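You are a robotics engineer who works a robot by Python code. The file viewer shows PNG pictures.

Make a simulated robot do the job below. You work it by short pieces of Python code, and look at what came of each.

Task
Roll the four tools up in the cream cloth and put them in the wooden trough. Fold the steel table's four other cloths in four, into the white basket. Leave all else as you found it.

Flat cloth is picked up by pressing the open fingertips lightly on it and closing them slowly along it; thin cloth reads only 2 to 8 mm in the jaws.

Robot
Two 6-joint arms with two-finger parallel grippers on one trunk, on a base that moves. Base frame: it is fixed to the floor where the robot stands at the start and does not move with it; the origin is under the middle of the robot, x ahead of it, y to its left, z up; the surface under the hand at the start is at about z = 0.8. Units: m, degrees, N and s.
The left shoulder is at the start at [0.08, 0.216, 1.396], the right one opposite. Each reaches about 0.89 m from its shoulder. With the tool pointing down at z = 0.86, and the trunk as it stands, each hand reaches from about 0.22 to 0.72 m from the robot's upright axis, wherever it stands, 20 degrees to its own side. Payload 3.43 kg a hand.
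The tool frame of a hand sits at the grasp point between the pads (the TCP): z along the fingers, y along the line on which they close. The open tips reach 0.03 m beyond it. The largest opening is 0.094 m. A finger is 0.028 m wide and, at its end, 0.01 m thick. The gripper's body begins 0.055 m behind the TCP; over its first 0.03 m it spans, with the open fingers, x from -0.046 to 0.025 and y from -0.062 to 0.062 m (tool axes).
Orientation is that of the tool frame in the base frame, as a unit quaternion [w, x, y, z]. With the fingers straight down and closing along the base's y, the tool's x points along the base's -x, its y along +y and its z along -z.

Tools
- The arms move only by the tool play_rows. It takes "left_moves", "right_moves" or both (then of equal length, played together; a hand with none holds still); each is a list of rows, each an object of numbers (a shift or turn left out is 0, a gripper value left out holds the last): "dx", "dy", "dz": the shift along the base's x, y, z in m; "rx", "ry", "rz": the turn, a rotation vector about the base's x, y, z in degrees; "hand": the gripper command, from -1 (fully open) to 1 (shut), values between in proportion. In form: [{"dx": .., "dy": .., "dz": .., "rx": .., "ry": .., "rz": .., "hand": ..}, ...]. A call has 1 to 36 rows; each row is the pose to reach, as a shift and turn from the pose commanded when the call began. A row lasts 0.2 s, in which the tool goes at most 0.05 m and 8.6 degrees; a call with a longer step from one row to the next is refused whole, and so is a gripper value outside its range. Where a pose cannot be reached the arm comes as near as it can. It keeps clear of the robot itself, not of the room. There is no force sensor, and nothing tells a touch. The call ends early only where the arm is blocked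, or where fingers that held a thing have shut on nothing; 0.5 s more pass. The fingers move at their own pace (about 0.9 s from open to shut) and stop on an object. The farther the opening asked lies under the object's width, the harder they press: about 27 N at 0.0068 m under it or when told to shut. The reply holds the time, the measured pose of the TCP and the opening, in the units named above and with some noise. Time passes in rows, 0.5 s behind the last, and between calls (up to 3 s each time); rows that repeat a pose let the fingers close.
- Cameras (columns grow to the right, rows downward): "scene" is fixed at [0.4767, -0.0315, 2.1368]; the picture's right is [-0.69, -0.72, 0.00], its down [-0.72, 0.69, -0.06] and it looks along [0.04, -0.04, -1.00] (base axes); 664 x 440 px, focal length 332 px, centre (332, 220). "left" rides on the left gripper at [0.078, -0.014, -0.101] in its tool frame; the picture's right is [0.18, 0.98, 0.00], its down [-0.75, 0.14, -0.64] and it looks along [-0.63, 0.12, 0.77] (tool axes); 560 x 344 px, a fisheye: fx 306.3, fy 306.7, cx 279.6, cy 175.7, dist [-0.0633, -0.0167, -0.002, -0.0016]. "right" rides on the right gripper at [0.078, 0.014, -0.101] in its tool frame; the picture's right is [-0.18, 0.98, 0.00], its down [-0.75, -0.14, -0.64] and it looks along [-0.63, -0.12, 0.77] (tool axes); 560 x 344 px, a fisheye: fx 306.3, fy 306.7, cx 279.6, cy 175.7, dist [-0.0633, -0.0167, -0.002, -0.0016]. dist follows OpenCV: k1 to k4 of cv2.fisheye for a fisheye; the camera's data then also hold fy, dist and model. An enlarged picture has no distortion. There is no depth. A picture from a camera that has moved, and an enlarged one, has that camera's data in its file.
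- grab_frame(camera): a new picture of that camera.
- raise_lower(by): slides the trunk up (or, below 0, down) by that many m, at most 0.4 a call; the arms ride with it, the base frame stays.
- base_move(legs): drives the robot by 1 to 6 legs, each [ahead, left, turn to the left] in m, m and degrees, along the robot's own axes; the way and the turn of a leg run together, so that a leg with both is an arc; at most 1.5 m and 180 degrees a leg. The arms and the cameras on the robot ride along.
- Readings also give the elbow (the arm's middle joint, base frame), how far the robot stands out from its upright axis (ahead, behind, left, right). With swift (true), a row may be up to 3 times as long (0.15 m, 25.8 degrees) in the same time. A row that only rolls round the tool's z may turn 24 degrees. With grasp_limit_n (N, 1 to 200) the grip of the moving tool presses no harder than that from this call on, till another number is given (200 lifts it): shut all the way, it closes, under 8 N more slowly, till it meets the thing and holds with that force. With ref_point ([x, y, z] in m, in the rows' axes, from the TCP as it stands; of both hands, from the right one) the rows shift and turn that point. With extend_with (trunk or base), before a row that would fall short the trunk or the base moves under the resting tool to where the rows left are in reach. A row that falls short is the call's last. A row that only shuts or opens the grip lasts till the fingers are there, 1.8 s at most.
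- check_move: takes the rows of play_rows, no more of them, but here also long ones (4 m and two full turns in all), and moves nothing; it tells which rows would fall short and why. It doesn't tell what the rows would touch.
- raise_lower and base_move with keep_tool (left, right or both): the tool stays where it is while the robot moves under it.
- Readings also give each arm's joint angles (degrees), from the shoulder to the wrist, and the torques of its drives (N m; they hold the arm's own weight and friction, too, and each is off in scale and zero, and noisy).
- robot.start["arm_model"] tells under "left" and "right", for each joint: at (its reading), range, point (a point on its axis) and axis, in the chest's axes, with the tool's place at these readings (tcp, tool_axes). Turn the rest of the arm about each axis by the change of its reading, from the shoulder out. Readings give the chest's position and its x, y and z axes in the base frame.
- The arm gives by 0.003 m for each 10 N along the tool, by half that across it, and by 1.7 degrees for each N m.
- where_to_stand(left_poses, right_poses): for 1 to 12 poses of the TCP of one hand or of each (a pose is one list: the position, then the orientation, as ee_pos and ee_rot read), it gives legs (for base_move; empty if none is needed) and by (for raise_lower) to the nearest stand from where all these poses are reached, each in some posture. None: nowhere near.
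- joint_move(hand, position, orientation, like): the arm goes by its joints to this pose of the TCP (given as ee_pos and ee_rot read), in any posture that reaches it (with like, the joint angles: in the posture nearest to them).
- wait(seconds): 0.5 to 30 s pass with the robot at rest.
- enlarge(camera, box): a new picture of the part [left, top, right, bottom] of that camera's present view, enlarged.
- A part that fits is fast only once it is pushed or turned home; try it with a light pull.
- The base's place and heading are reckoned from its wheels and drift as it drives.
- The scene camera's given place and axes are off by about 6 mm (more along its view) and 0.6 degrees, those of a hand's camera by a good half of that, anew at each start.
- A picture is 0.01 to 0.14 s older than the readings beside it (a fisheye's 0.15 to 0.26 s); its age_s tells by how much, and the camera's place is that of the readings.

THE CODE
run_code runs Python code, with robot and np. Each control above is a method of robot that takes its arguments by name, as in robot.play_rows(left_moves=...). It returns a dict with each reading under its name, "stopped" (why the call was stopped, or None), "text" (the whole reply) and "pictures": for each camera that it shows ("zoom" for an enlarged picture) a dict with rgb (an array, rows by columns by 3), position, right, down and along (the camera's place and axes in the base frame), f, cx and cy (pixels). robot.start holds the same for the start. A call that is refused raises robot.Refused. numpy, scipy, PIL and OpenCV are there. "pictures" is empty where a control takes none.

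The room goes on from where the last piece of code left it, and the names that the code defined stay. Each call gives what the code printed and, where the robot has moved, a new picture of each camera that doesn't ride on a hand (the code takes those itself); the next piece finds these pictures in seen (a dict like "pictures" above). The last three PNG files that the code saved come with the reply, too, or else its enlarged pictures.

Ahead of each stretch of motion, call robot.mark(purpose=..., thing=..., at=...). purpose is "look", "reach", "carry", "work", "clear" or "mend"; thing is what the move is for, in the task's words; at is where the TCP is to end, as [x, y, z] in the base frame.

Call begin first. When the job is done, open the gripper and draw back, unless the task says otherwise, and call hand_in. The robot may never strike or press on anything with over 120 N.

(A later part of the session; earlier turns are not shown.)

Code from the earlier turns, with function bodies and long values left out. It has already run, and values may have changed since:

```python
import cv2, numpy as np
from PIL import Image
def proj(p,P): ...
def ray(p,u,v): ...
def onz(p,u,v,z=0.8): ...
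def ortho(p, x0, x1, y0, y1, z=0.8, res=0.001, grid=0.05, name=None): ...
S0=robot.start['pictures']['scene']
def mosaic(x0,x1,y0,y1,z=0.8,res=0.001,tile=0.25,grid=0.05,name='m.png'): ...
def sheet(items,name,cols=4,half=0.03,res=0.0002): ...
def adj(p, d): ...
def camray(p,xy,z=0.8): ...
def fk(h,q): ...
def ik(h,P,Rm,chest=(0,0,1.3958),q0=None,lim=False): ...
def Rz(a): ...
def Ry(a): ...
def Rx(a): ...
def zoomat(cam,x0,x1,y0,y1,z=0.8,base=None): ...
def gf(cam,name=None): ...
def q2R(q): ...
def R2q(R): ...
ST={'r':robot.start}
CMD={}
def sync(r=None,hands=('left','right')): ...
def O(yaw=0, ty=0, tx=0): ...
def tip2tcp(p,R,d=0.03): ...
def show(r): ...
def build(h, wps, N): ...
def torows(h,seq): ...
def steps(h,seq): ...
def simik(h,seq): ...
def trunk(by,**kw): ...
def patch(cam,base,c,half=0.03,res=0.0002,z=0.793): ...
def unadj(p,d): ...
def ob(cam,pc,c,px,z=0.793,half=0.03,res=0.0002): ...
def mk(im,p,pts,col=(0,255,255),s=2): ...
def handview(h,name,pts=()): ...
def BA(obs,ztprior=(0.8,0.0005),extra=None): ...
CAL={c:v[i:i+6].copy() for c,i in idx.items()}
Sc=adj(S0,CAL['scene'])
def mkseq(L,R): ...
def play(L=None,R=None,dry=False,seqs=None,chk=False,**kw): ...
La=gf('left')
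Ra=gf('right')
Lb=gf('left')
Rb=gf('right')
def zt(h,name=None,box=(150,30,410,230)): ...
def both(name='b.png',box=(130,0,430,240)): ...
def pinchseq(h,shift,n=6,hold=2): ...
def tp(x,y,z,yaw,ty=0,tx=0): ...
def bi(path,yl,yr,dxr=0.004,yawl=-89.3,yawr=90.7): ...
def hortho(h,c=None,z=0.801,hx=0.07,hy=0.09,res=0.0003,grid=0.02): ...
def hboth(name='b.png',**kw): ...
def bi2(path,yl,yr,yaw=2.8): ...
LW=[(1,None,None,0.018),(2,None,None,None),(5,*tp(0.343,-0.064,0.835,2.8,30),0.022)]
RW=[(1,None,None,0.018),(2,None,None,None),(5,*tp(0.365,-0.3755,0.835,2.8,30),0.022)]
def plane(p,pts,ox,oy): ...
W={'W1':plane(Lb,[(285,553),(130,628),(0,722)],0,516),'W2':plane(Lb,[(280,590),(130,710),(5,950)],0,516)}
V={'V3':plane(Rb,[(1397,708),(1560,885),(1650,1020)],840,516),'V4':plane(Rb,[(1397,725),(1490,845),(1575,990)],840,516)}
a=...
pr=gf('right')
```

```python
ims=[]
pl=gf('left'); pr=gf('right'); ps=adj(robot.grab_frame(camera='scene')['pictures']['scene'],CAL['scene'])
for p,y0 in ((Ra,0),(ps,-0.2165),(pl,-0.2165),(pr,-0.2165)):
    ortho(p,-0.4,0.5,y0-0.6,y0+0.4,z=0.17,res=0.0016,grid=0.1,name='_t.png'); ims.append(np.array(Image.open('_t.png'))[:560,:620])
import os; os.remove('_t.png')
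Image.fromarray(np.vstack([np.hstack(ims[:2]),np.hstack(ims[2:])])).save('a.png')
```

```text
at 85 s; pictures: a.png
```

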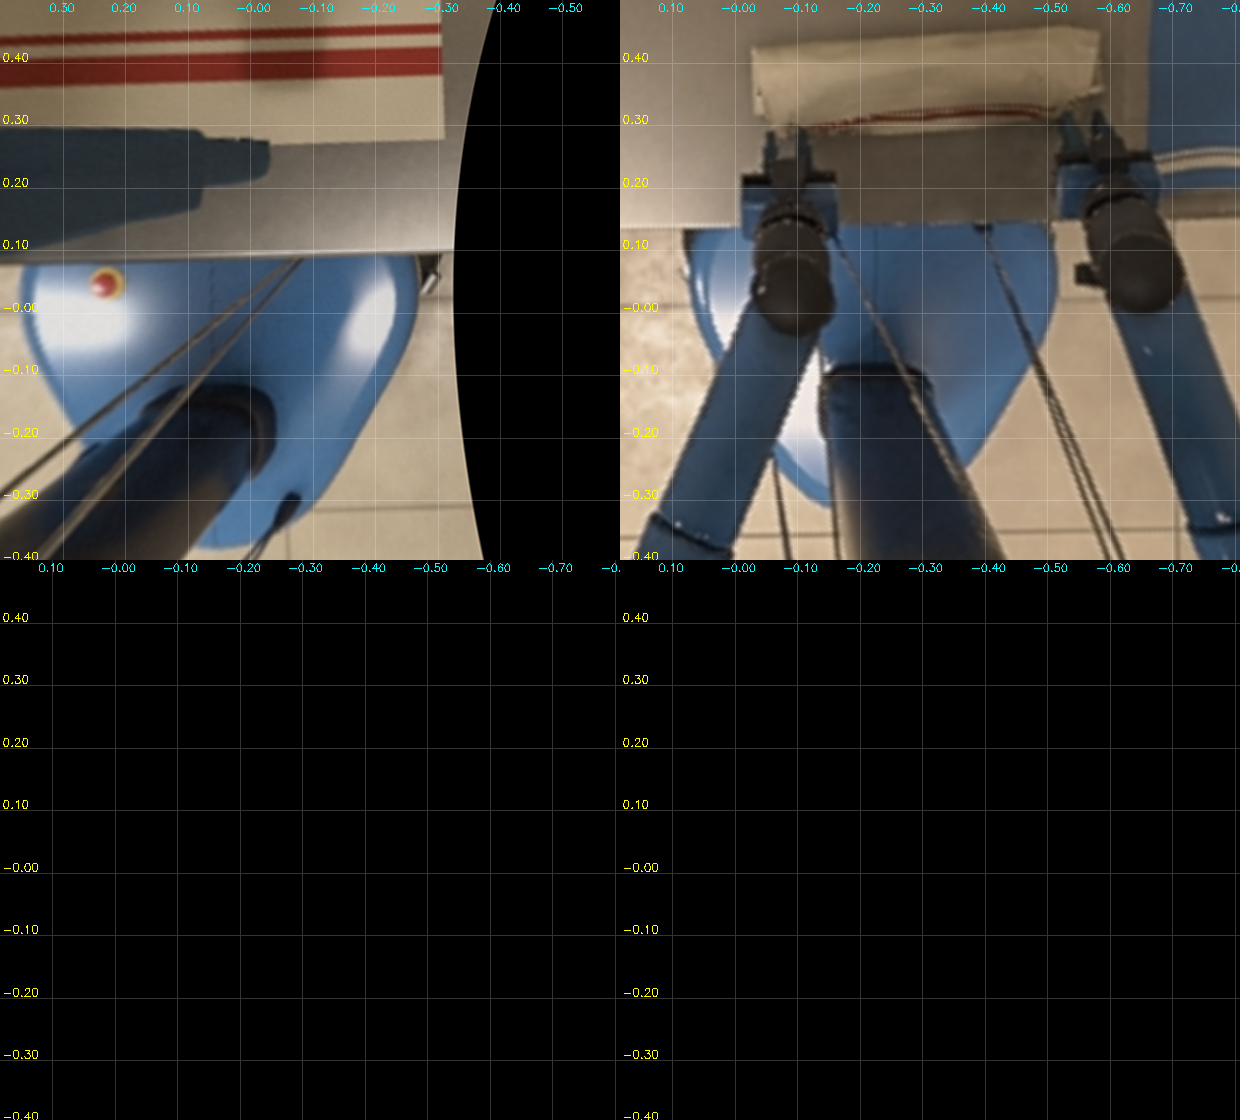

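```python
robot.mark(purpose='reach',thing='the roll of tools in the cream cloth',at=[0.412,-0.137,0.8335])
LW=[(4,[0.345,-0.08,0.895],O(-15,20),0.05),(13,[0.411,-0.137,0.885],O(-86),0.094)]
RW=[(4,[0.365,-0.358,0.895],O(20,20),0.05),(13,[0.423,-0.302,0.885],O(94),0.094)]
play(LW,RW,dry=True,chk=True)
for ch in (1.25,1.23,1.21):
  for x,z,ty in ((0.55,0.905,25),(0.6,0.905,25),(0.7,0.905,25),(0.80,0.87,23),(0.78,0.835,17),(0.755,0.815,10),(0.755,0.815,5),(0.72,0.89,15)):
    P,R=tp(x,0.0825,z,-90,ty); q,e=ik('left',P,R,chest=(0,0,ch),q0=[0,40,0,60,0,-90,-90]); print(ch,x,z,ty,np.round(q),round(e,2))
```

```text
left n 19 step 0.010 7.7 ikerr 0.00 qmin [-23. -30.   0.  96. -14. -96. -64.] qmax [-21.  -0.   0. 116.   0. -55.  31.]
right n 19 step 0.010 8.1 ikerr 0.00 qmin [-21. -27.   0.  94. -11. -96. -73.] qmax [-19.   2.   0. 114.   0. -56.  19.]
every row is in reach
1.25 0.55 0.905 25 [ -20.   18.    0.  118.   -9. -112.  -75.] 0.0
1.25 0.6 0.905 25 [ -18.   24.    0.  108.   -8. -108.  -76.] 0.0
1.25 0.7 0.905 25 [-14.  37.   0.  85.  -6. -97. -78.] 0.0
1.25 0.8 0.87 23 [-12.  57.   0.  41.  -5. -75. -78.] 0.0
1.25 0.78 0.835 17 [-12.  58.   0.  33.  -4. -75. -78.] 0.0
1.25 0.755 0.815 10 [-12.  61.   0.  26.  -2. -76. -78.] 0.0
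1.25 0.755 0.815 5 [-11.  67.   0.  12.  -1. -73. -78.] 1.0
1.25 0.72 0.89 15 [-13.  46.   0.  67.  -3. -98. -78.] 0.0
1.23 0.55 0.905 25 [ -20.   20.    0.  119.   -9. -115.  -76.] 0.0
1.23 0.6 0.905 25 [ -18.   26.    0.  109.   -8. -111.  -77.] 0.0
1.23 0.7 0.905 25 [ -14.   38.    0.   86.   -6. -100.  -78.] 0.0
1.23 0.8 0.87 23 [-12.  57.   0.  44.  -5. -78. -78.] 0.0
1.23 0.78 0.835 17 [-12.  58.   0.  38.  -4. -79. -78.] 0.0
1.23 0.755 0.815 10 [-12.  59.   0.  32.  -2. -82. -78.] 0.0
1.23 0.755 0.815 5 [-11.  69.   0.  12.  -1. -75. -78.] 0.6
1.23 0.72 0.89 15 [ -13.   48.    0.   68.   -3. -101.  -78.] 0.0
1.21 0.55 0.905 25 [ -20.   22.    0.  120.   -9. -118.  -76.] 0.0
1.21 0.6 0.905 25 [ -18.   28.    0.  110.   -8. -114.  -77.] 0.0
1.21 0.7 0.905 25 [ -14.   40.    0.   87.   -6. -103.  -78.] 0.0
1.21 0.8 0.87 23 [-12.  57.   0.  46.  -5. -81. -78.] 0.0
1.21 0.78 0.835 17 [-12.  58.   0.  41.  -3. -82. -78.] 0.0
1.21 0.755 0.815 10 [-12.  59.   0.  37.  -2. -86. -78.] 0.0
1.21 0.755 0.815 5 [-11.  71.   0.  12.  -1. -78. -78.] 0.24
1.21 0.72 0.89 15 [ -13.   49.    0.   69.   -3. -104.  -78.] 0.0
at 85 s; pictures: scene
```

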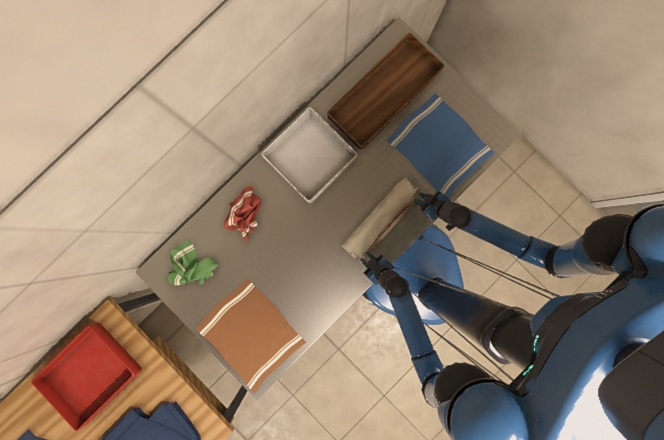

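```python
play(LW,RW)
hboth(z=0.812,hx=0.09,hy=0.11,res=0.0004)
both('a.png',box=(80,0,480,260))
```

```text
left [ 0.4115 -0.1374  0.8851] err mm [ 0.5 -0.4  0.1] deg [-0.  -0.  -0.2] w 0.0924 q [-22.3, 0.0, 0.0, 96.1, 0.0, -96.0, -63.7] tq [-0.55, 9.09, -0.15, 7.23, 0.02, -0.1, -0.03]
right [ 0.4232 -0.3019  0.8851] err mm [0.2 0.1 0.1] deg [ 0.2 -0.1  0.2] w 0.0927 q [-21.0, 1.5, 0.0, 94.3, 0.1, -95.7, -73.4] tq [1.41, 9.38, 1.07, 8.54, -0.03, -0.04, 0.03]
stopped None t 88.9 chest [0.0013, -0.2162, 1.456] base [-0.0005, -0.2177, -0.3]
at 89 s; pictures: scene, b.png, a.png
```

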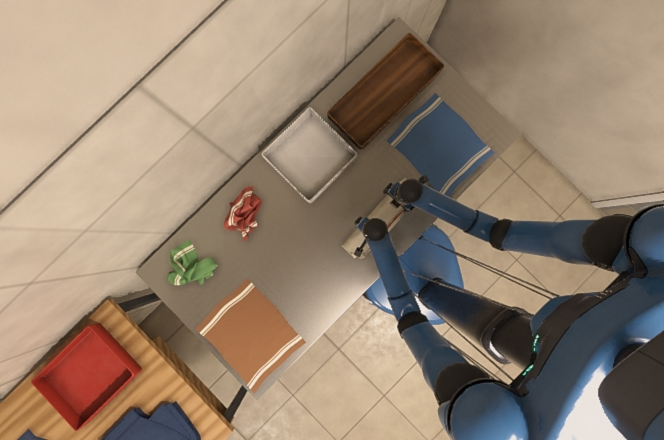

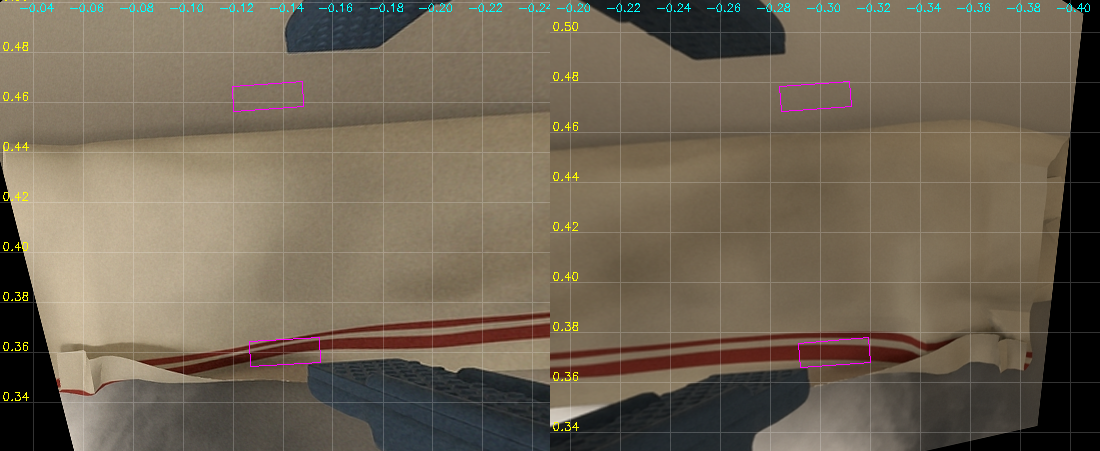

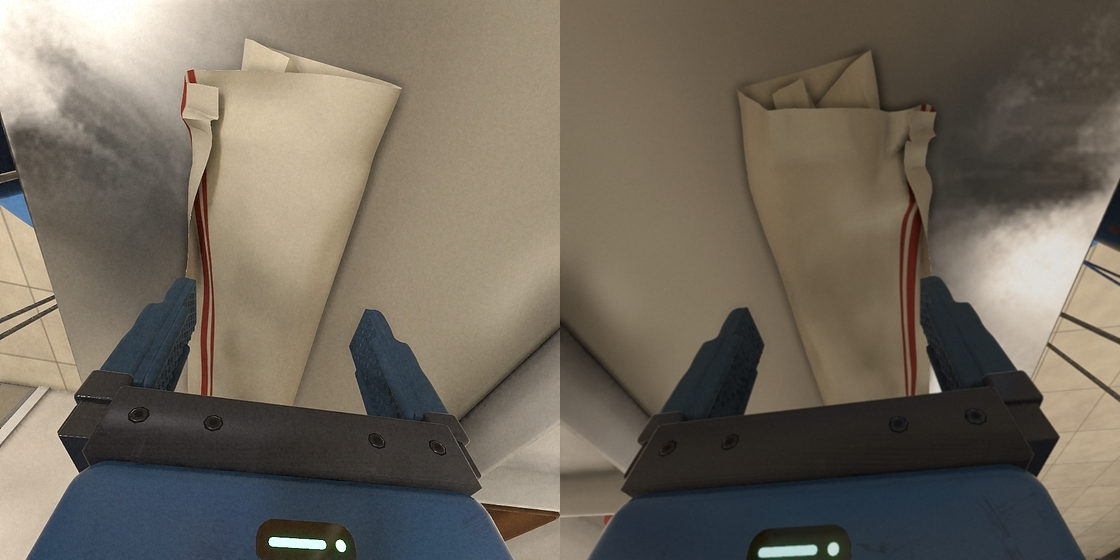

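```python
play([(7,[0.4085,-0.139,0.834],None,None)],[(7,[0.4205,-0.300,0.834],None,None)])
robot.mark(purpose='work',thing='the roll of tools: grip it',at=[0.412,-0.139,0.834])
def closeseq(h,shift,ws):
    c=CMD[h]; n=len(ws); return [(c['p']+np.array(shift)*min(1,(k+1)/4),c['R'],w) for k,w in enumerate(ws)]
ws=[0.085,0.076,0.068,0.06,0.052,0.044,0.036,0.02,0.0]
play(seqs={'left':closeseq('left',[0.004,0,0],ws),'right':closeseq('right',[0.004,0,0],ws)})
both('a.png',box=(80,0,480,260))
```

```text
left [ 0.4092 -0.1389  0.8344] err mm [0.7 0.1 0.4] deg [-0.  -0.  -0.1] w 0.0924 q [-22.7, 0.5, 0.0, 86.4, 0.0, -86.8, -63.2] tq [-0.57, 9.54, -0.27, 7.1, -0.02, 0.03, -0.07]
right [ 0.4203 -0.3002  0.8342] err mm [-0.2 -0.2  0.2] deg [ 0.2 -0.1  0.1] w 0.0927 q [-21.4, 1.9, 0.0, 84.7, 0.1, -86.4, -73.0] tq [0.9, 9.52, 1.21, 7.79, -0.03, 0.01, -0.03]
stopped None t 90.7 chest [0.0014, -0.2162, 1.456] base [-0.0005, -0.2177, -0.3]
left [ 0.4126 -0.1394  0.834 ] err mm [ 0.1 -0.4  0. ] deg [-0.   0.2 -0.1] w 0.0498 q [-22.5, 1.0, 0.0, 85.7, 0.0, -86.8, -63.3] tq [-0.44, 9.97, -0.25, 6.89, -0.04, 0.03, -0.03]
right [ 0.4242 -0.2998  0.8345] err mm [-0.3  0.2  0.5] deg [0.2 0.  0.2] w 0.0501 q [-21.2, 2.6, 0.0, 84.0, 0.2, -86.5, -73.2] tq [0.92, 8.72, 0.19, 8.04, 0.0, -0.19, -0.04]
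stopped stopped in row 5 (right hand): the held thing left the tool; the commanded pose is now the measured one t 93.3 chest [0.0015, -0.2162, 1.456] base [-0.0005, -0.2177, -0.3]
clock: 93.3
left_ee_pos: [0.4126, -0.1394, 0.834]
left_ee_rot: [-0.001, 0.683, 0.731, -0.001]
left_grip_width: 0.0498
left_joint angles: [-22.5, 1.0, 0.0, 85.7, 0.0, -86.8, -63.3]
left_joint torques: [-0.44, 9.97, -0.25, 6.89, -0.04, 0.03, -0.03]
left_elbow: [0.1219, -0.018, 1.094]
right_ee_pos: [0.4242, -0.2998, 0.8345]
right_ee_rot: [-0.001, 0.733, -0.681, -0.001]
right_grip_width: 0.0501
right_joint angles: [-21.2, 2.6, 0.0, 84.0, 0.2, -86.5, -73.2]
right_joint torques: [0.92, 8.72, 0.19, 8.04, 0.0, -0.19, -0.04]
right_elbow: [0.13, -0.413, 1.096]
left joints allow a turn about the tool's z of: [100.0, -230.0]
right joints allow a turn about the tool's z of: [240.0, -90.0]
trunk travel left (down, up): [-0.788, 0.052]
robot x, y, heading: [-0.0005, -0.2177, -0.3]
stands out: [0.47, 0.33, 0.34, 0.34]
chest position: [0.0015, -0.2162, 1.456]
chest axes: [[1.0, -0.0039, -0.0002], [0.0039, 1.0, 0.0], [0.0002, 0.0, 1.0]]
stopped in row 5 (right hand): the held thing left the tool; the commanded pose is now the measured one
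Traceback (most recent call last):
  File "code43", line 7, in <module>
    play(seqs={'left':closeseq('left',[0.004,0,0],ws),'right':closeseq('right',[0.004,0,0],ws)})
    ~~~~^^^^^^^^^^^^^^^^^^^^^^^^^^^^^^^^^^^^^^^^^^^^^^^^^^^^^^^^^^^^^^^^^^^^^^^^^^^^^^^^^^^^^^^^
  File "code20", line 27, in play
    if r['stopped']: print(r['text']); raise RuntimeError('stopped')
                                       ^^^^^^^^^^^^^^^^^^^^^^^^^^^^^
RuntimeError: stopped
at 93 s; pictures: scene
```

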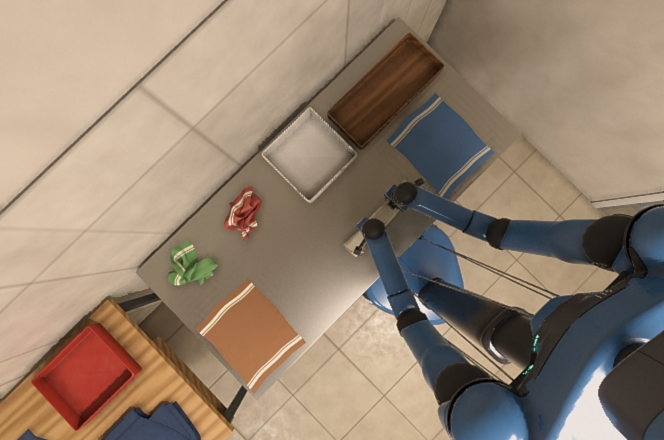

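```python
sync(); CMD['left']['w']=0.052; CMD['right']['w']=0.052
both('a.png',box=(130,0,430,240))
mosaic(0.32,0.52,-0.44,0.0,z=0.82,res=0.0005,grid=0.02,name='m.png');
```

```text
at 94 s; pictures: a.png, m.png
```

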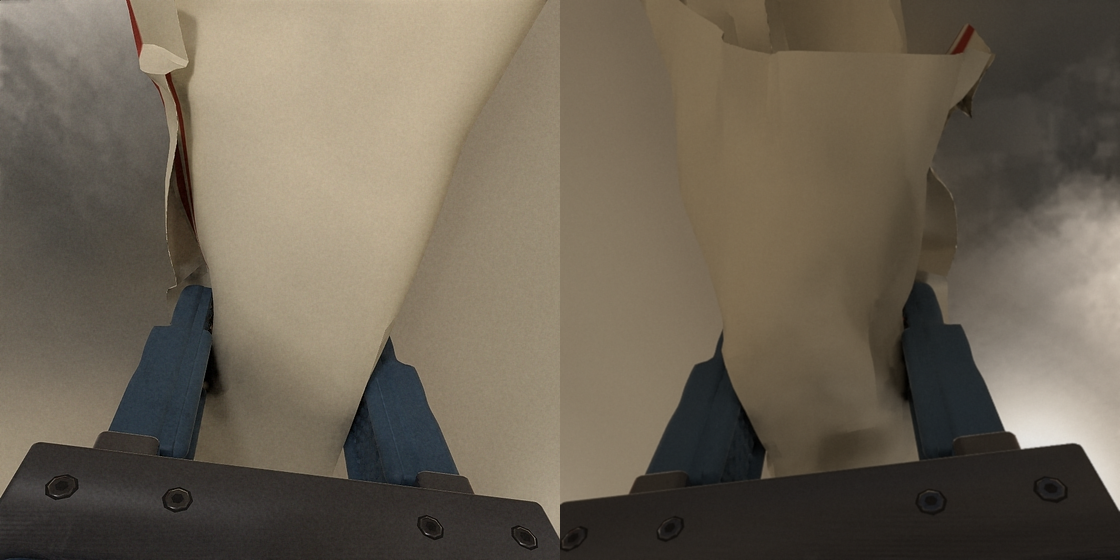

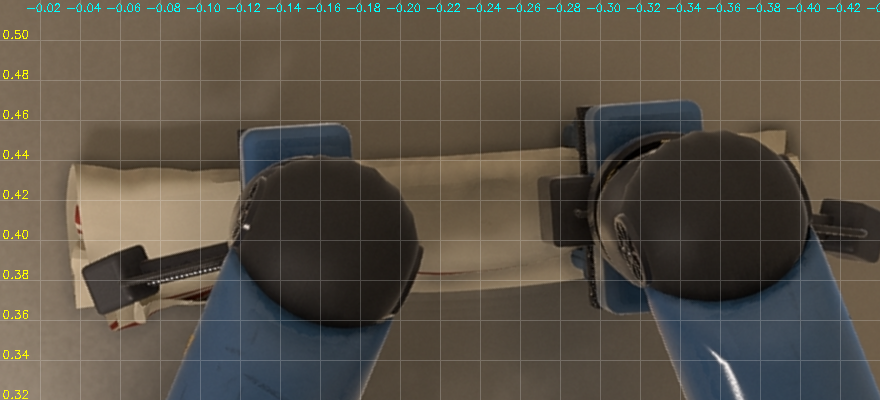

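```python
play([(1,None,None,0.0)],[(1,None,None,0.0)],grasp_limit_n=12)
both('a.png',box=(130,0,430,240))
```

```text
left [ 0.4132 -0.1394  0.8336] err mm [ 0.6  0.  -0.4] deg [ 0.1 -0.1  0.2] w 0.0421 q [-22.5, 1.1, 0.0, 85.5, 0.0, -86.7, -63.2] tq [-0.63, 9.15, 0.0, 7.15, 0.01, -0.15, -0.06]
right [ 0.4242 -0.2999  0.8348] err mm [ 0.  -0.1  0.3] deg [ 0.  -0.   0.1] w 0.046 q [-21.2, 2.6, 0.0, 84.0, 0.1, -86.6, -73.3] tq [1.28, 10.14, 0.87, 7.91, -0.08, 0.0, -0.08]
stopped None t 94.8 chest [0.0015, -0.2162, 1.456] base [-0.0005, -0.2177, -0.3]
at 95 s; pictures: scene, a.png
```

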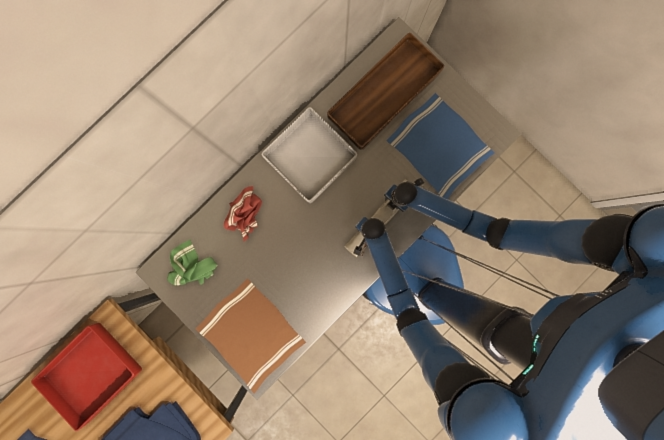

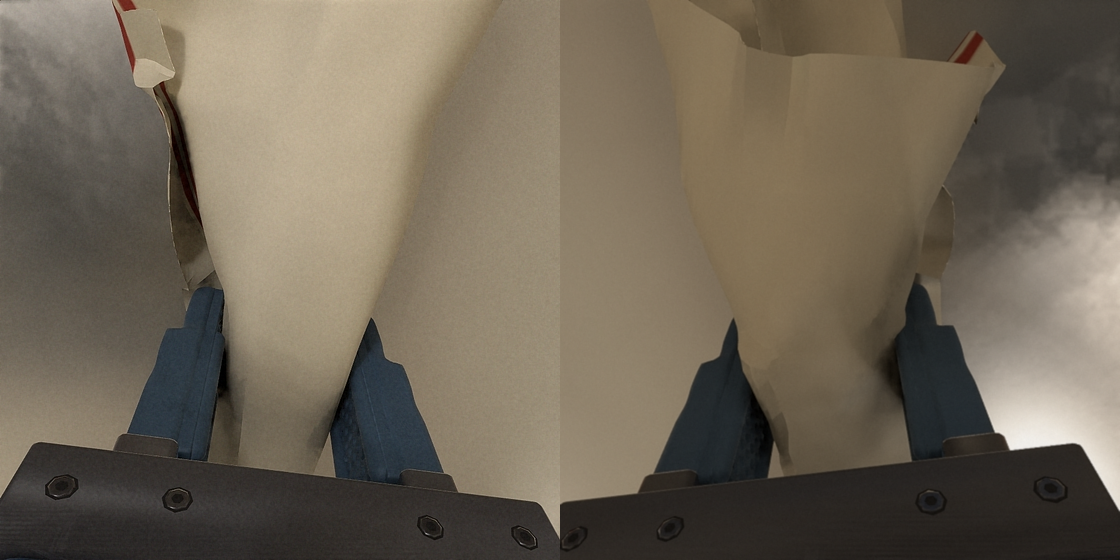

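```python
robot.mark(purpose='carry',thing='the roll of tools into the wooden trough',at=[0.75,-0.502,0.845])
def rigid_init(yaw):
    global RG
    tips={h:CMD[h]['p']+CMD[h]['R'][:,2]*0.03 for h in CMD}; c=(tips['left']+tips['right'])/2; F=Rz(yaw)
    RG={h:(F.T@(CMD[h]['p']-c),F.T@CMD[h]['R']) for h in CMD}; return c
def rigid(path):
    out={h:[] for h in RG}
    for t,c,yaw,ty,w in path:
        F=Rz(yaw)@Ry(-ty)
        for h in RG: out[h].append((t,np.array(c)+F@RG[h][0],F@RG[h][1],w))
    return out['left'],out['right']
c=rigid_init(4.0); print(c)
LW,RW=rigid([(4,c+[0,0,0.03],4,0,None),(10,c+[0.03,0,0.095],0.8,3,None)])
play(LW,RW)
both('a.png',box=(80,0,480,260))
mosaic(0.35,0.55,-0.44,0.0,z=0.91,res=0.0005,grid=0.02,name='m.png');
```

```text
[ 0.4184 -0.2196  0.8043]
left [ 0.446  -0.1391  0.9291] err mm [0.5 0.1 0.1] deg [-0.1  0.  -0. ] w 0.0421 q [-21.1, 3.9, 0.0, 99.4, -1.0, -100.6, -68.2] tq [-0.58, 10.51, -0.48, 7.18, 0.02, -0.05, -0.07]
right [ 0.4483 -0.3     0.9298] err mm [0.2 0.  0.3] deg [0.1 0.3 0.3] w 0.0454 q [-20.4, 4.2, 0.0, 99.1, -0.7, -100.7, -71.3] tq [1.32, 10.88, 0.6, 8.28, -0.18, 0.11, 0.02]
stopped None t 98.0 chest [0.0017, -0.2161, 1.456] base [-0.0005, -0.2177, -0.3]
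at 99 s; pictures: scene, a.png, m.png
```

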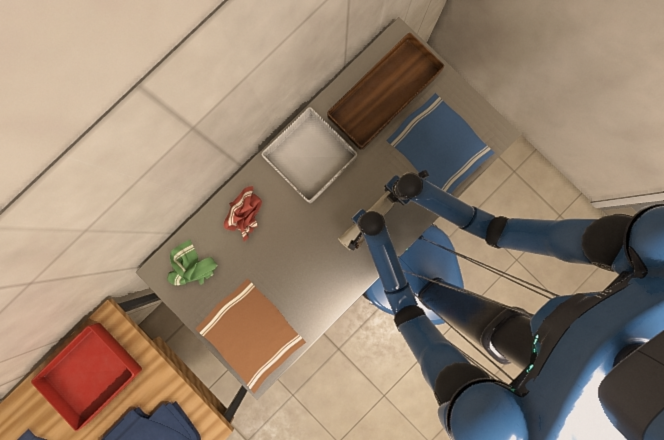

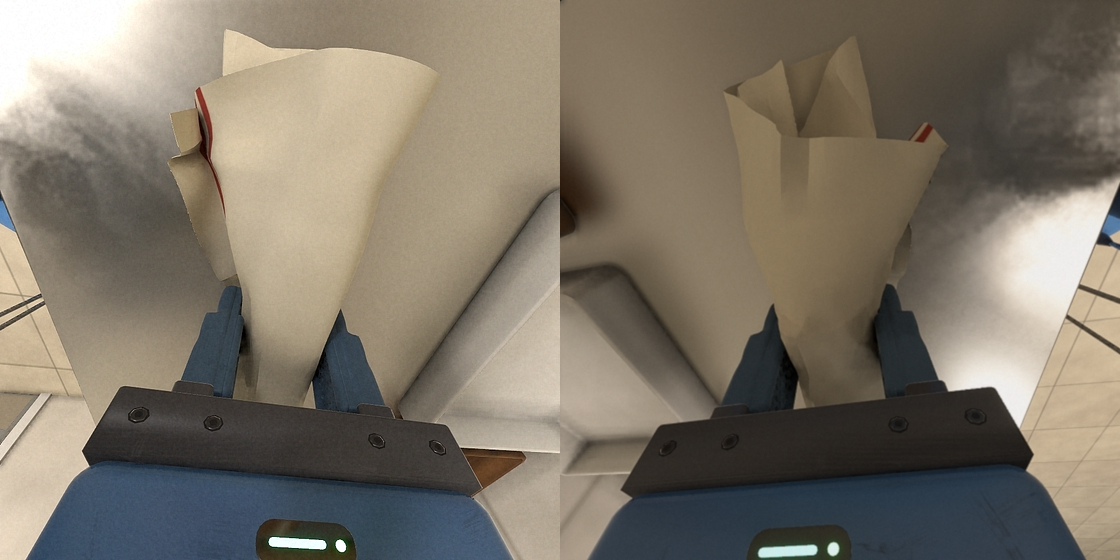

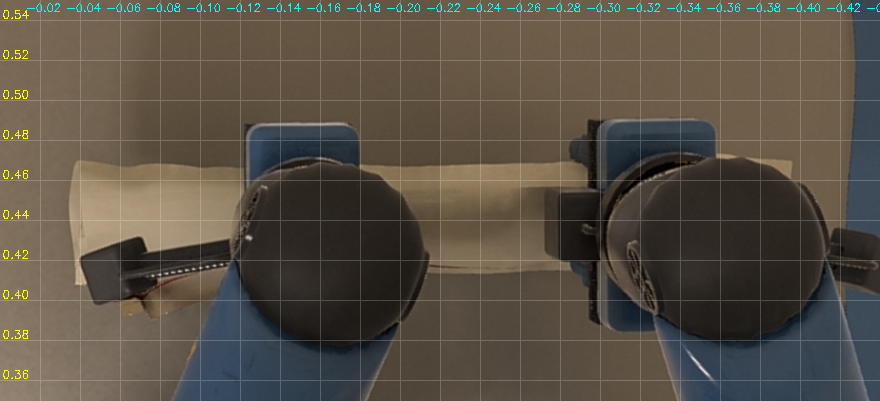

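```python
def base(legs,**kw):
    r0=ST['r']; r=robot.base_move(legs=legs,**kw); ST['r']=r; sync(r); show(r); 
    if r['stopped']: print(r['text'])
    return r
base([[0,-0.362,0]])
tips={h:CMD[h]['p']+CMD[h]['R'][:,2]*0.03 for h in CMD}; c=(tips['left']+tips['right'])/2; d=tips['right']-tips['left']; yw=np.degrees(np.arctan2(d[0],-d[1])); print(c,yw)
LW,RW=rigid([(10,[0.575,c[1],0.915],yw,22,None)])
play(LW,RW,dry=True)
```

```text
left [ 0.4433 -0.5061  0.9295] err mm [0. 0. 0.] deg [0. 0. 0.] w 0.042 q [-21.3, 4.0, 0.0, 99.4, -1.2, -100.7, -68.1] tq [-0.13, 10.96, -0.2, 7.02, -0.29, -0.12, 0.0]
right [ 0.4451 -0.667   0.929 ] err mm [0. 0. 0.] deg [0. 0. 0.] w 0.0451 q [-20.5, 3.9, 0.0, 99.4, -0.9, -100.3, -70.8] tq [1.35, 11.04, 0.49, 8.36, -0.07, 0.03, -0.06]
stopped None t 113.7 chest [-0.001, -0.5846, 1.456] base [-0.0006, -0.5788, -0.1]
[ 0.4458 -0.5863  0.8993] 0.6711485693945497
left n 10 step 0.018 2.8 ikerr 0.00 qmin [ -21.    4.    0.   89.   -7. -100.  -71.] qmax [-19.  12.   0.  99.  -1. -80. -68.]
right n 10 step 0.018 2.8 ikerr 0.00 qmin [ -20.    4.    0.   89.   -6. -100.  -73.] qmax [-18.  12.   0.  99.  -1. -80. -71.]
at 114 s; pictures: scene
```

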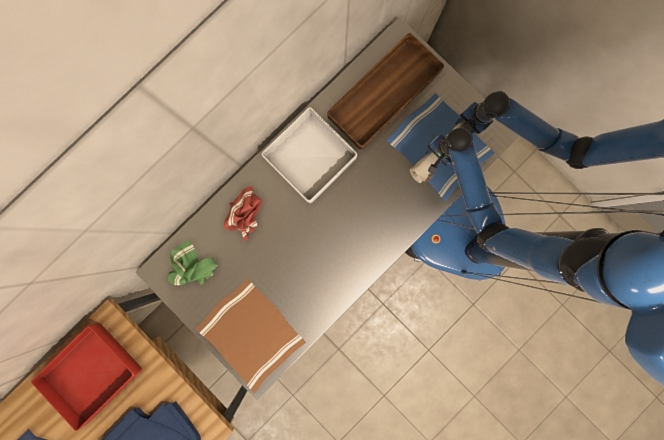

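```python
play(LW,RW)
r=robot.raise_lower(by=-0.225,keep_tool='both'); show(r); sync(r)
Lp=gf('left'); Rp=gf('right')
ortho(Lp,0.5,0.95,-0.7,-0.25,z=0.85,res=0.0007,grid=0.05,name='l.png');
ortho(Rp,0.5,0.95,-0.9,-0.45,z=0.85,res=0.0007,grid=0.05,name='r.png');
mosaic(0.5,0.9,-0.86,-0.3,z=0.85,res=0.0007,grid=0.05,name='m.png');
```

```text
left [ 0.5626 -0.5031  0.9421] err mm [-0.2  3.  -0.4] deg [-0.2 -0.  -0. ] w 0.0418 q [-18.6, 11.9, 0.0, 89.0, -7.1, -80.3, -70.5] tq [-0.29, 14.31, -0.29, 7.51, -0.23, 0.36, -0.11]
right [ 0.5645 -0.6641  0.9434] err mm [-0.3  2.8  0.3] deg [-0.3  0.2  0.1] w 0.0449 q [-18.0, 12.0, 0.0, 89.0, -6.5, -80.1, -73.4] tq [0.92, 15.14, 0.29, 8.31, -0.35, 0.51, -0.01]
stopped None t 119.4 chest [-0.001, -0.5797, 1.456] base [-0.0006, -0.5788, -0.1]
left [ 0.5632 -0.5028  0.9428] err mm [0.4 3.3 0.3] deg [-0.2 -0.  -0. ] w 0.0418 q [-18.6, 22.2, 0.0, 110.4, -7.6, -111.8, -74.6] tq [-0.64, 15.61, -0.1, 6.39, -0.08, 0.48, -0.12]
right [ 0.5651 -0.6637  0.9436] err mm [0.3 3.2 0.5] deg [-0.3  0.2  0.1] w 0.0449 q [-18.0, 22.4, 0.0, 110.3, -6.9, -111.5, -77.0] tq [0.68, 15.43, 0.34, 7.01, -0.09, 0.51, -0.1]
stopped None t 122.9 chest [-0.0006, -0.5797, 1.2669] base [-0.0006, -0.5788, -0.1]
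at 125 s; pictures: scene, l.png, r.png, m.png
```

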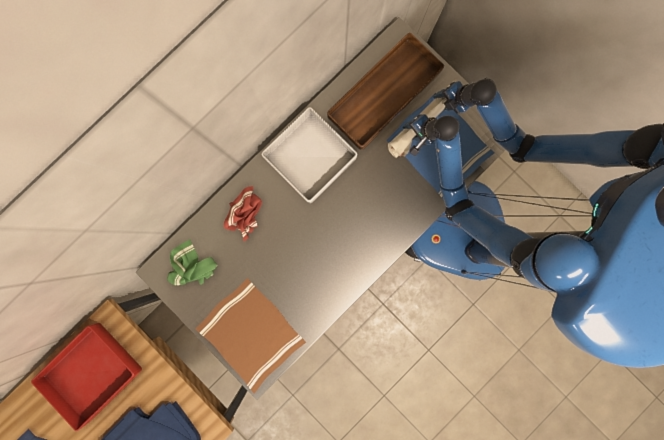

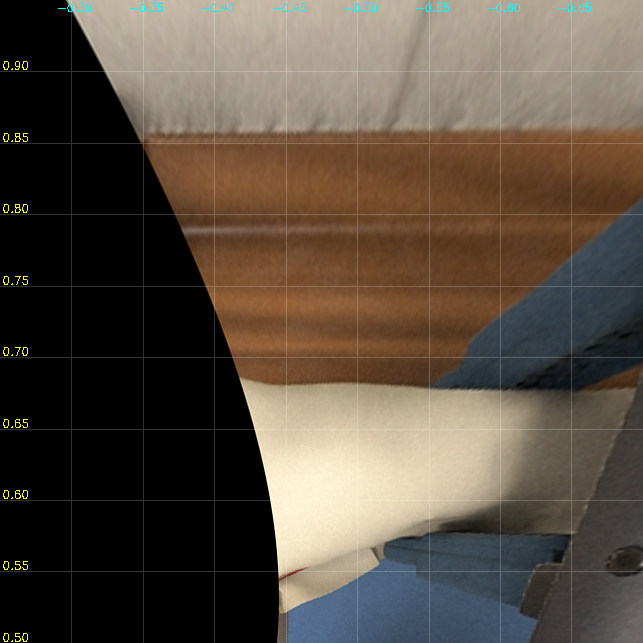

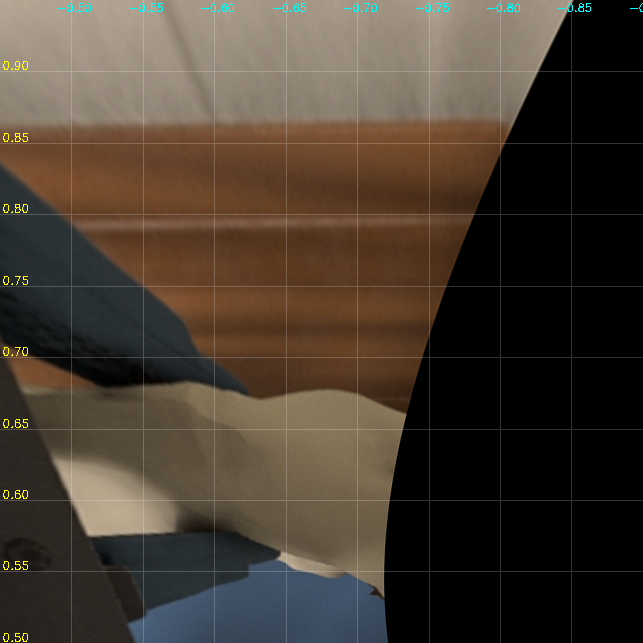

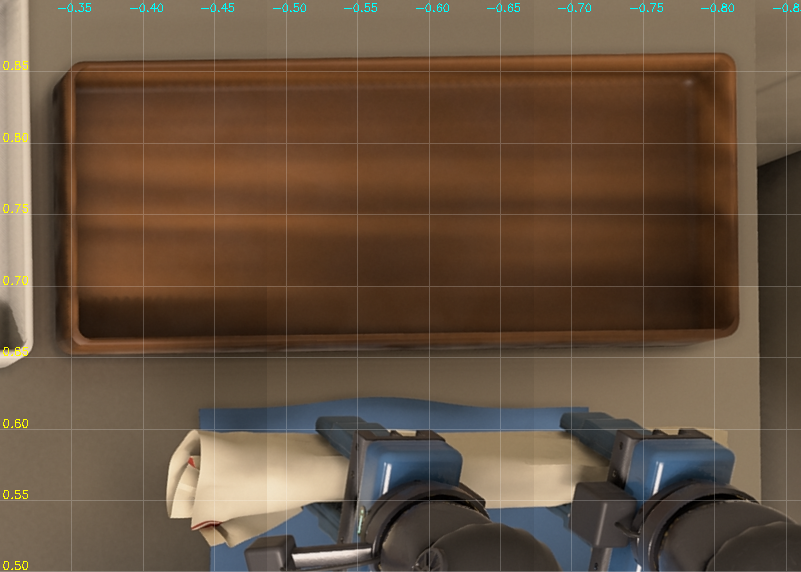

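```python
y=-0.583
LW,RW=rigid([(6,[0.70,y,0.914],yw,24,None),(11,[0.785,y,0.888],yw,26,None),(15,[0.793,y,0.85],yw,26,None),(18,[0.777,y,0.833],yw,26,None),(21,[0.763,y,0.826],yw,26,None)])
play(LW,RW,dry=True)
play(LW,RW)
both('a.png',box=(80,0,480,260))
mosaic(0.62,0.9,-0.86,-0.3,z=0.84,res=0.0005,grid=0.05,name='m.png');
```

```text
left n 21 step 0.027 0.5 ikerr 0.00 qmin [ -18.   23.    0.   44.   -7. -111.  -77.] qmax [-13.  51.   0. 109.  -6. -70. -75.]
right n 21 step 0.027 0.5 ikerr 0.00 qmin [ -18.   23.    0.   43.   -7. -111.  -79.] qmax [-12.  52.   0. 109.  -5. -69. -77.]
left [ 0.748  -0.503   0.8526] err mm [-0.9 -0.2 -0.1] deg [ 0.1 -0.2  0.2] w 0.0418 q [-13.4, 43.3, 0.0, 54.9, -6.7, -73.1, -75.1] tq [-0.52, 22.41, -0.17, 7.36, -0.27, 0.43, -0.02]
right [ 0.7502 -0.6637  0.8537] err mm [-0.7 -0.1  0.4] deg [-0.   0.  -0.3] w 0.045 q [-12.9, 43.7, 0.0, 54.4, -5.5, -72.6, -77.5] tq [2.12, 22.89, 0.89, 8.73, -0.25, 0.7, -0.04]
stopped None t 133.2 chest [-0.0008, -0.5797, 1.2671] base [-0.0006, -0.5788, -0.1]
at 135 s; pictures: scene, a.png, m.png
```

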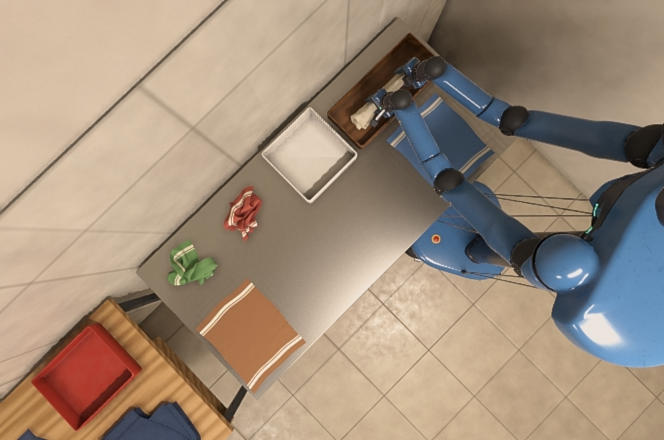

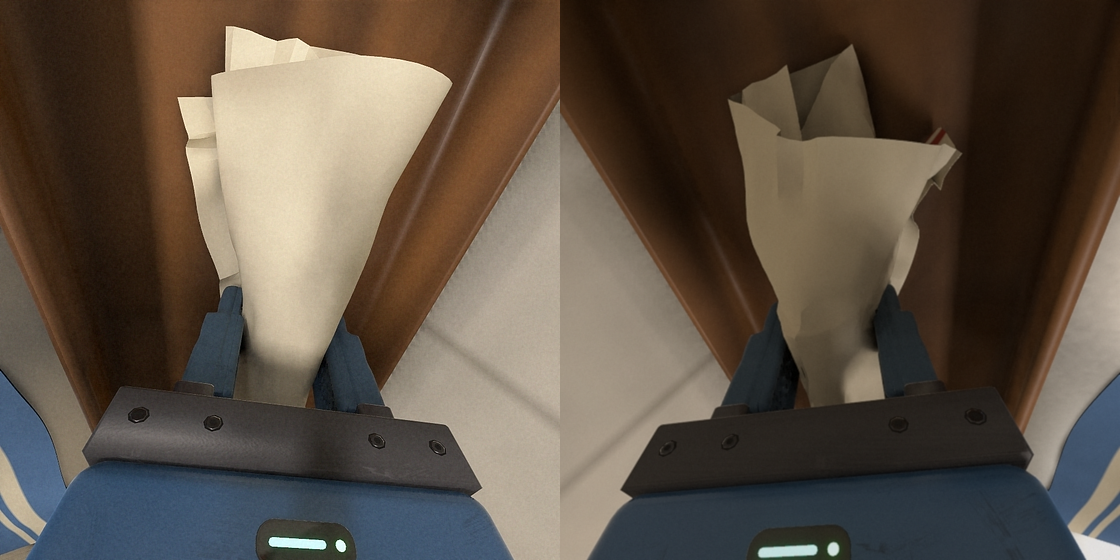

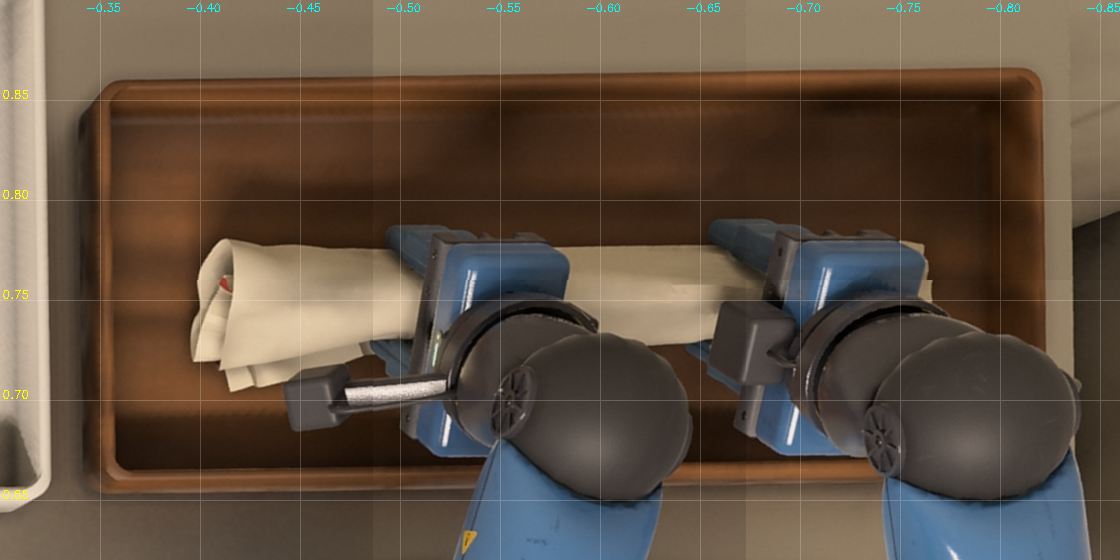

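```python
CMD['left']['w']=0.04; CMD['right']['w']=0.043
LW,RW=rigid([(2,[0.761,y,0.8225],yw,26,None)])
seqs=mkseq(LW,RW)
for h in seqs: seqs[h]=[(p,R,0.0) for p,R,w in seqs[h]]
play(seqs=seqs)
robot.mark(purpose='clear',thing='the roll of tools in the trough',at=[0.71,-0.503,0.93])
CMD['left']['w']=0.044; CMD['right']['w']=0.047
LW,RW=rigid([(1,[0.761,y,0.823],yw,26,0.052),(4,[0.761,y,0.827],yw,26,0.068),(5,[0.761,y,0.827],yw,26,0.068)])
play(LW,RW)
both('a.png',box=(80,0,480,260))
```

```text
left [ 0.7462 -0.5027  0.8493] err mm [-0.7  0.1  0.1] deg [ 0.  -0.1  0.1] w 0.0418 q [-13.4, 42.9, 0.0, 55.1, -6.5, -72.9, -75.2] tq [-0.75, 21.55, -0.37, 7.81, -0.21, 0.19, -0.12]
right [ 0.7486 -0.6639  0.8503] err mm [-0.3 -0.3  0.5] deg [-0.  -0.1 -0.3] w 0.045 q [-13.0, 43.2, 0.0, 54.6, -5.5, -72.3, -77.5] tq [1.52, 22.33, 0.87, 9.4, -0.17, 0.61, 0.04]
stopped None t 139.3 chest [-0.0008, -0.5797, 1.2671] base [-0.0006, -0.5788, -0.1]
left [ 0.7458 -0.5026  0.8532] err mm [-1.1  0.2 -0.5] deg [0.  0.1 0.2] w 0.0676 q [-13.3, 42.9, 0.0, 55.7, -6.5, -73.7, -75.2] tq [-0.41, 22.94, -0.26, 7.52, -0.19, 0.54, -0.04]
right [ 0.7487 -0.664   0.8545] err mm [-0.2 -0.4  0.2] deg [-0.1 -0.1 -0.2] w 0.0679 q [-12.9, 43.3, 0.0, 55.2, -5.5, -72.9, -77.6] tq [1.5, 21.51, 1.05, 8.62, -0.15, 0.46, -0.18]
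stopped None t 140.8 chest [-0.0009, -0.5796, 1.267] base [-0.0006, -0.5788, -0.1]
at 141 s; pictures: scene, a.png
```

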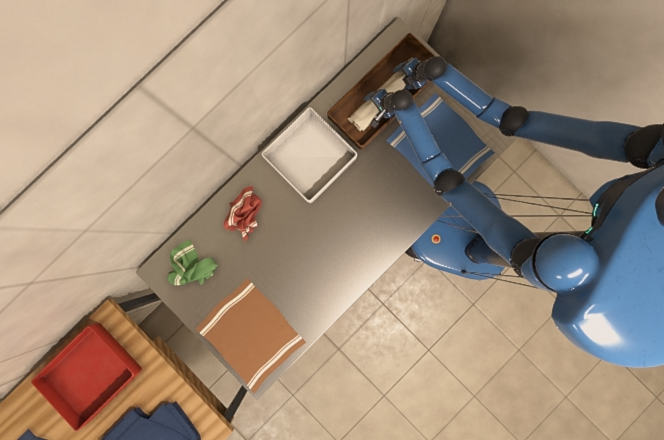

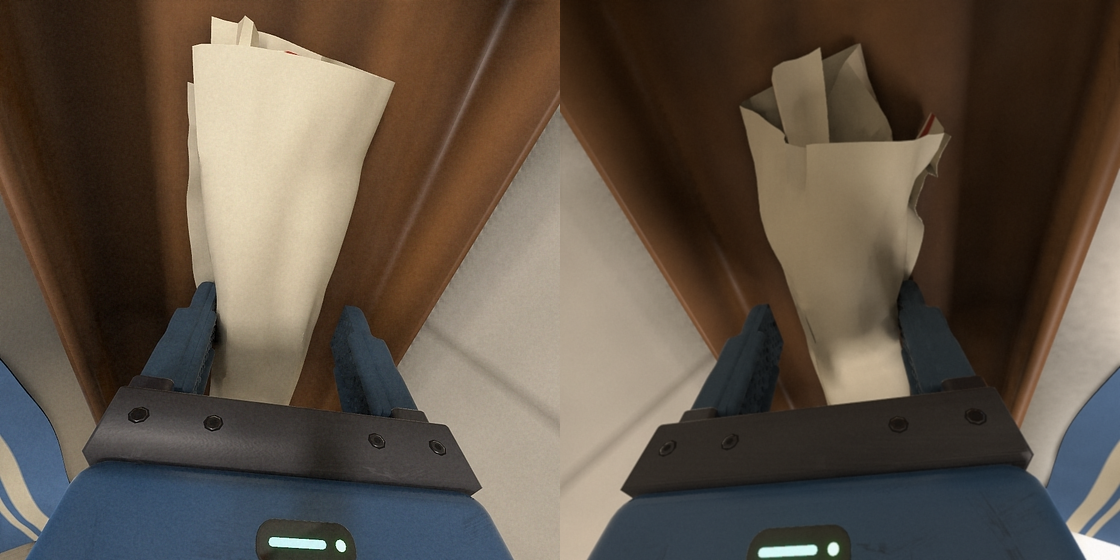

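```python
LW,RW=rigid([(4,[0.751,y,0.83],yw,18,0.07),(9,[0.735,y,0.875],yw,18,0.07),(14,[0.66,y,0.90],yw,20,0.06)])
play(LW,RW,dry=True)
play(LW,RW,grasp_limit_n=200)
both('a.png',box=(60,0,500,260))
mosaic(0.62,0.9,-0.86,-0.3,z=0.825,res=0.0005,grid=0.05,name='m.png');
```

```text
left n 14 step 0.022 2.8 ikerr 0.00 qmin [ -15.   33.    0.   49.   -6. -103.  -77.] qmax [-13.  48.   0.  89.  -4. -74. -76.]
right n 14 step 0.022 2.8 ikerr 0.00 qmin [ -15.   33.    0.   48.   -5. -102.  -79.] qmax [-13.  49.   0.  88.  -3. -74. -78.]
left [ 0.648  -0.5032  0.9277] err mm [-0.7 -0.4 -0.2] deg [-0.1  0.2  0.1] w 0.0598 q [-15.4, 33.2, 0.0, 88.8, -5.6, -103.1, -75.9] tq [-0.68, 19.9, -0.13, 6.58, -0.09, 0.31, 0.01]
right [ 0.6498 -0.6643  0.929 ] err mm [-1.  -0.7  0.5] deg [-0.1 -0.1 -0.1] w 0.06 q [-14.9, 33.2, 0.0, 88.9, -4.9, -102.6, -78.1] tq [0.93, 19.48, 0.48, 7.32, -0.11, 0.37, -0.09]
stopped None t 144.2 chest [-0.0009, -0.5798, 1.2671] base [-0.0006, -0.5788, -0.1]
at 144 s; pictures: scene, a.png, m.png
```

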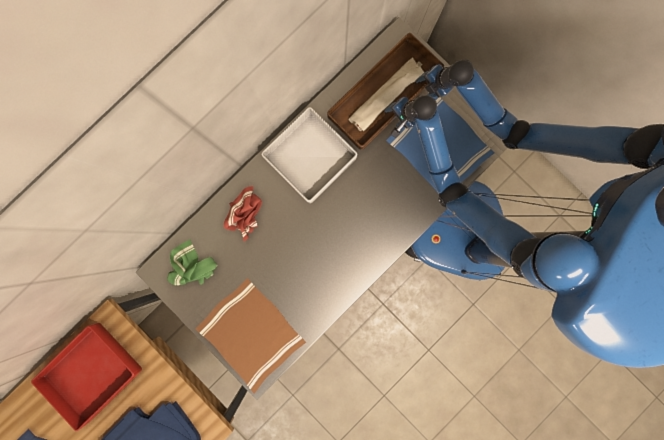

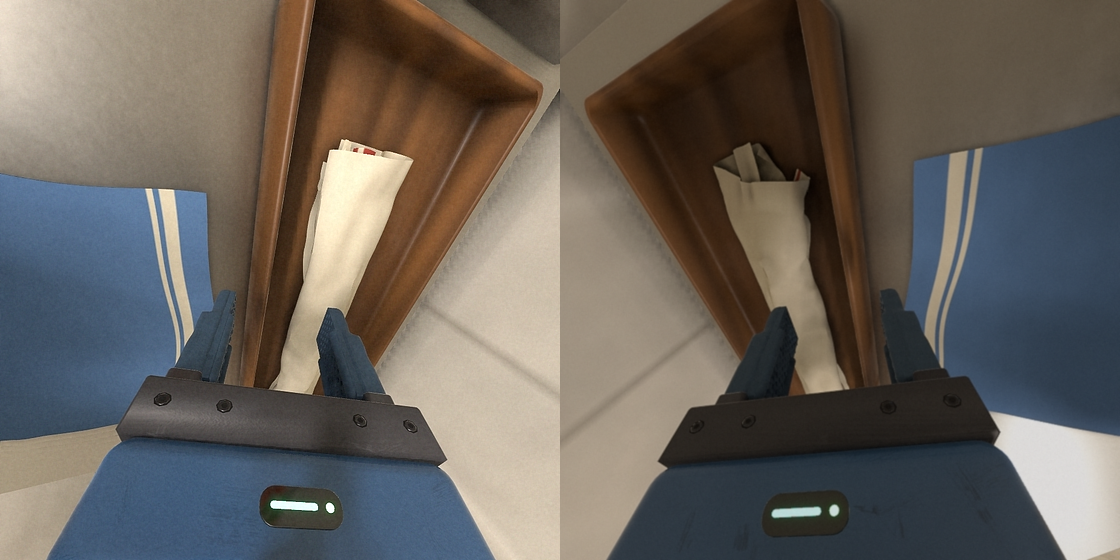

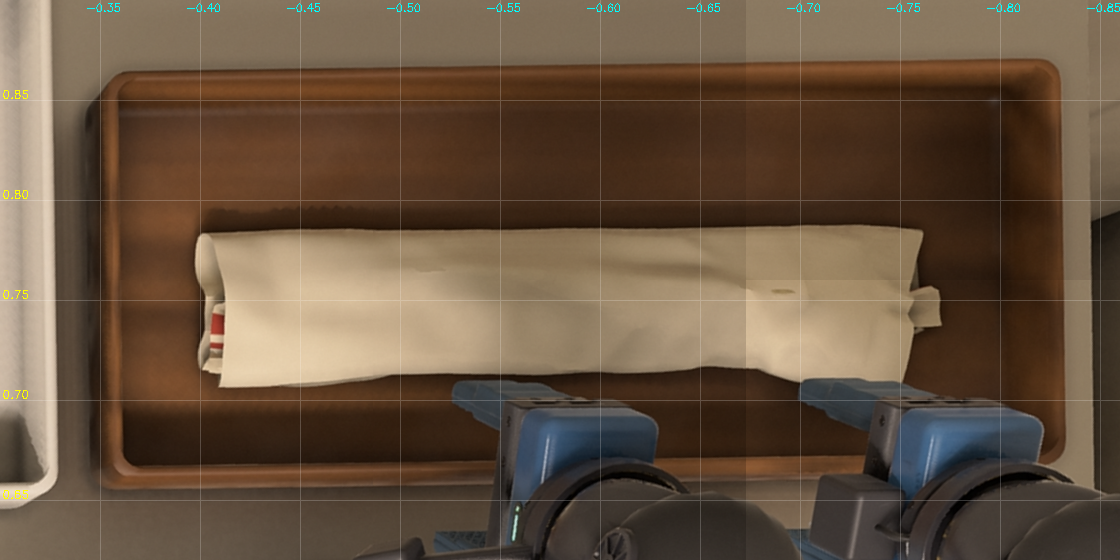

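```python
def fix(xy,z=0.803):
    c=camray(S0,xy); d=np.stack([Sc['right'],Sc['down'],Sc['along']],1)@c
    return Sc['position']+d*(z-Sc['position'][2])/d[2]
for xy in [(0.6166,-0.4746),(0.617,-0.762),(0.2705,-0.470),(0.2705,-0.758),(0.445,-0.478),(0.445,-0.766)]: print(fix(xy))
robot.mark(purpose='reach',thing='blue cloth',at=[0.45,-0.482,0.831])
r=robot.raise_lower(by=0.075,keep_tool='both'); ST['r']=r; sync(r); show(r)
LW=[(8,*tp(0.49,-0.485,0.86,-90,10),0.045),(13,[0.45,-0.482,0.855],O(-90),0.045)]
RW=[(8,*tp(0.49,-0.71,0.86,90,10),0.045),(13,[0.451,-0.72,0.855],O(90),0.045)]
play(LW,RW,dry=True)
```

```text
[ 0.619  -0.4539  0.803 ]
[ 0.6196 -0.7372  0.803 ]
[ 0.276  -0.4498  0.803 ]
[ 0.2769 -0.7336  0.803 ]
[ 0.4489 -0.4575  0.803 ]
[ 0.4495 -0.7413  0.803 ]
left [ 0.6482 -0.5031  0.9274] err mm [0. 0. 0.] deg [0. 0. 0.] w 0.0598 q [-15.3, 29.2, 0.0, 81.6, -5.4, -91.9, -74.8] tq [-0.52, 17.92, -0.23, 7.18, -0.1, 0.41, 0.02]
right [ 0.65   -0.6642  0.9285] err mm [0. 0. 0.] deg [0. 0. 0.] w 0.06 q [-14.9, 29.1, 0.0, 81.8, -4.8, -91.3, -77.1] tq [1.34, 17.47, 0.6, 7.65, -0.16, 0.38, -0.06]
stopped None t 145.8 chest [-0.0012, -0.5797, 1.3413] base [-0.0006, -0.5788, -0.1]
left n 13 step 0.029 2.6 ikerr 0.00 qmin [ -18.    6.    0.   83.   -5. -110.  -75.] qmax [-15.  28.   0. 108.   0. -93. -72.]
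right n 13 step 0.030 2.6 ikerr 0.00 qmin [ -15.    5.    0.   83.   -5. -110.  -79.] qmax [-12.  28.   0. 109.  -0. -92. -77.]
at 146 s; pictures: scene
```

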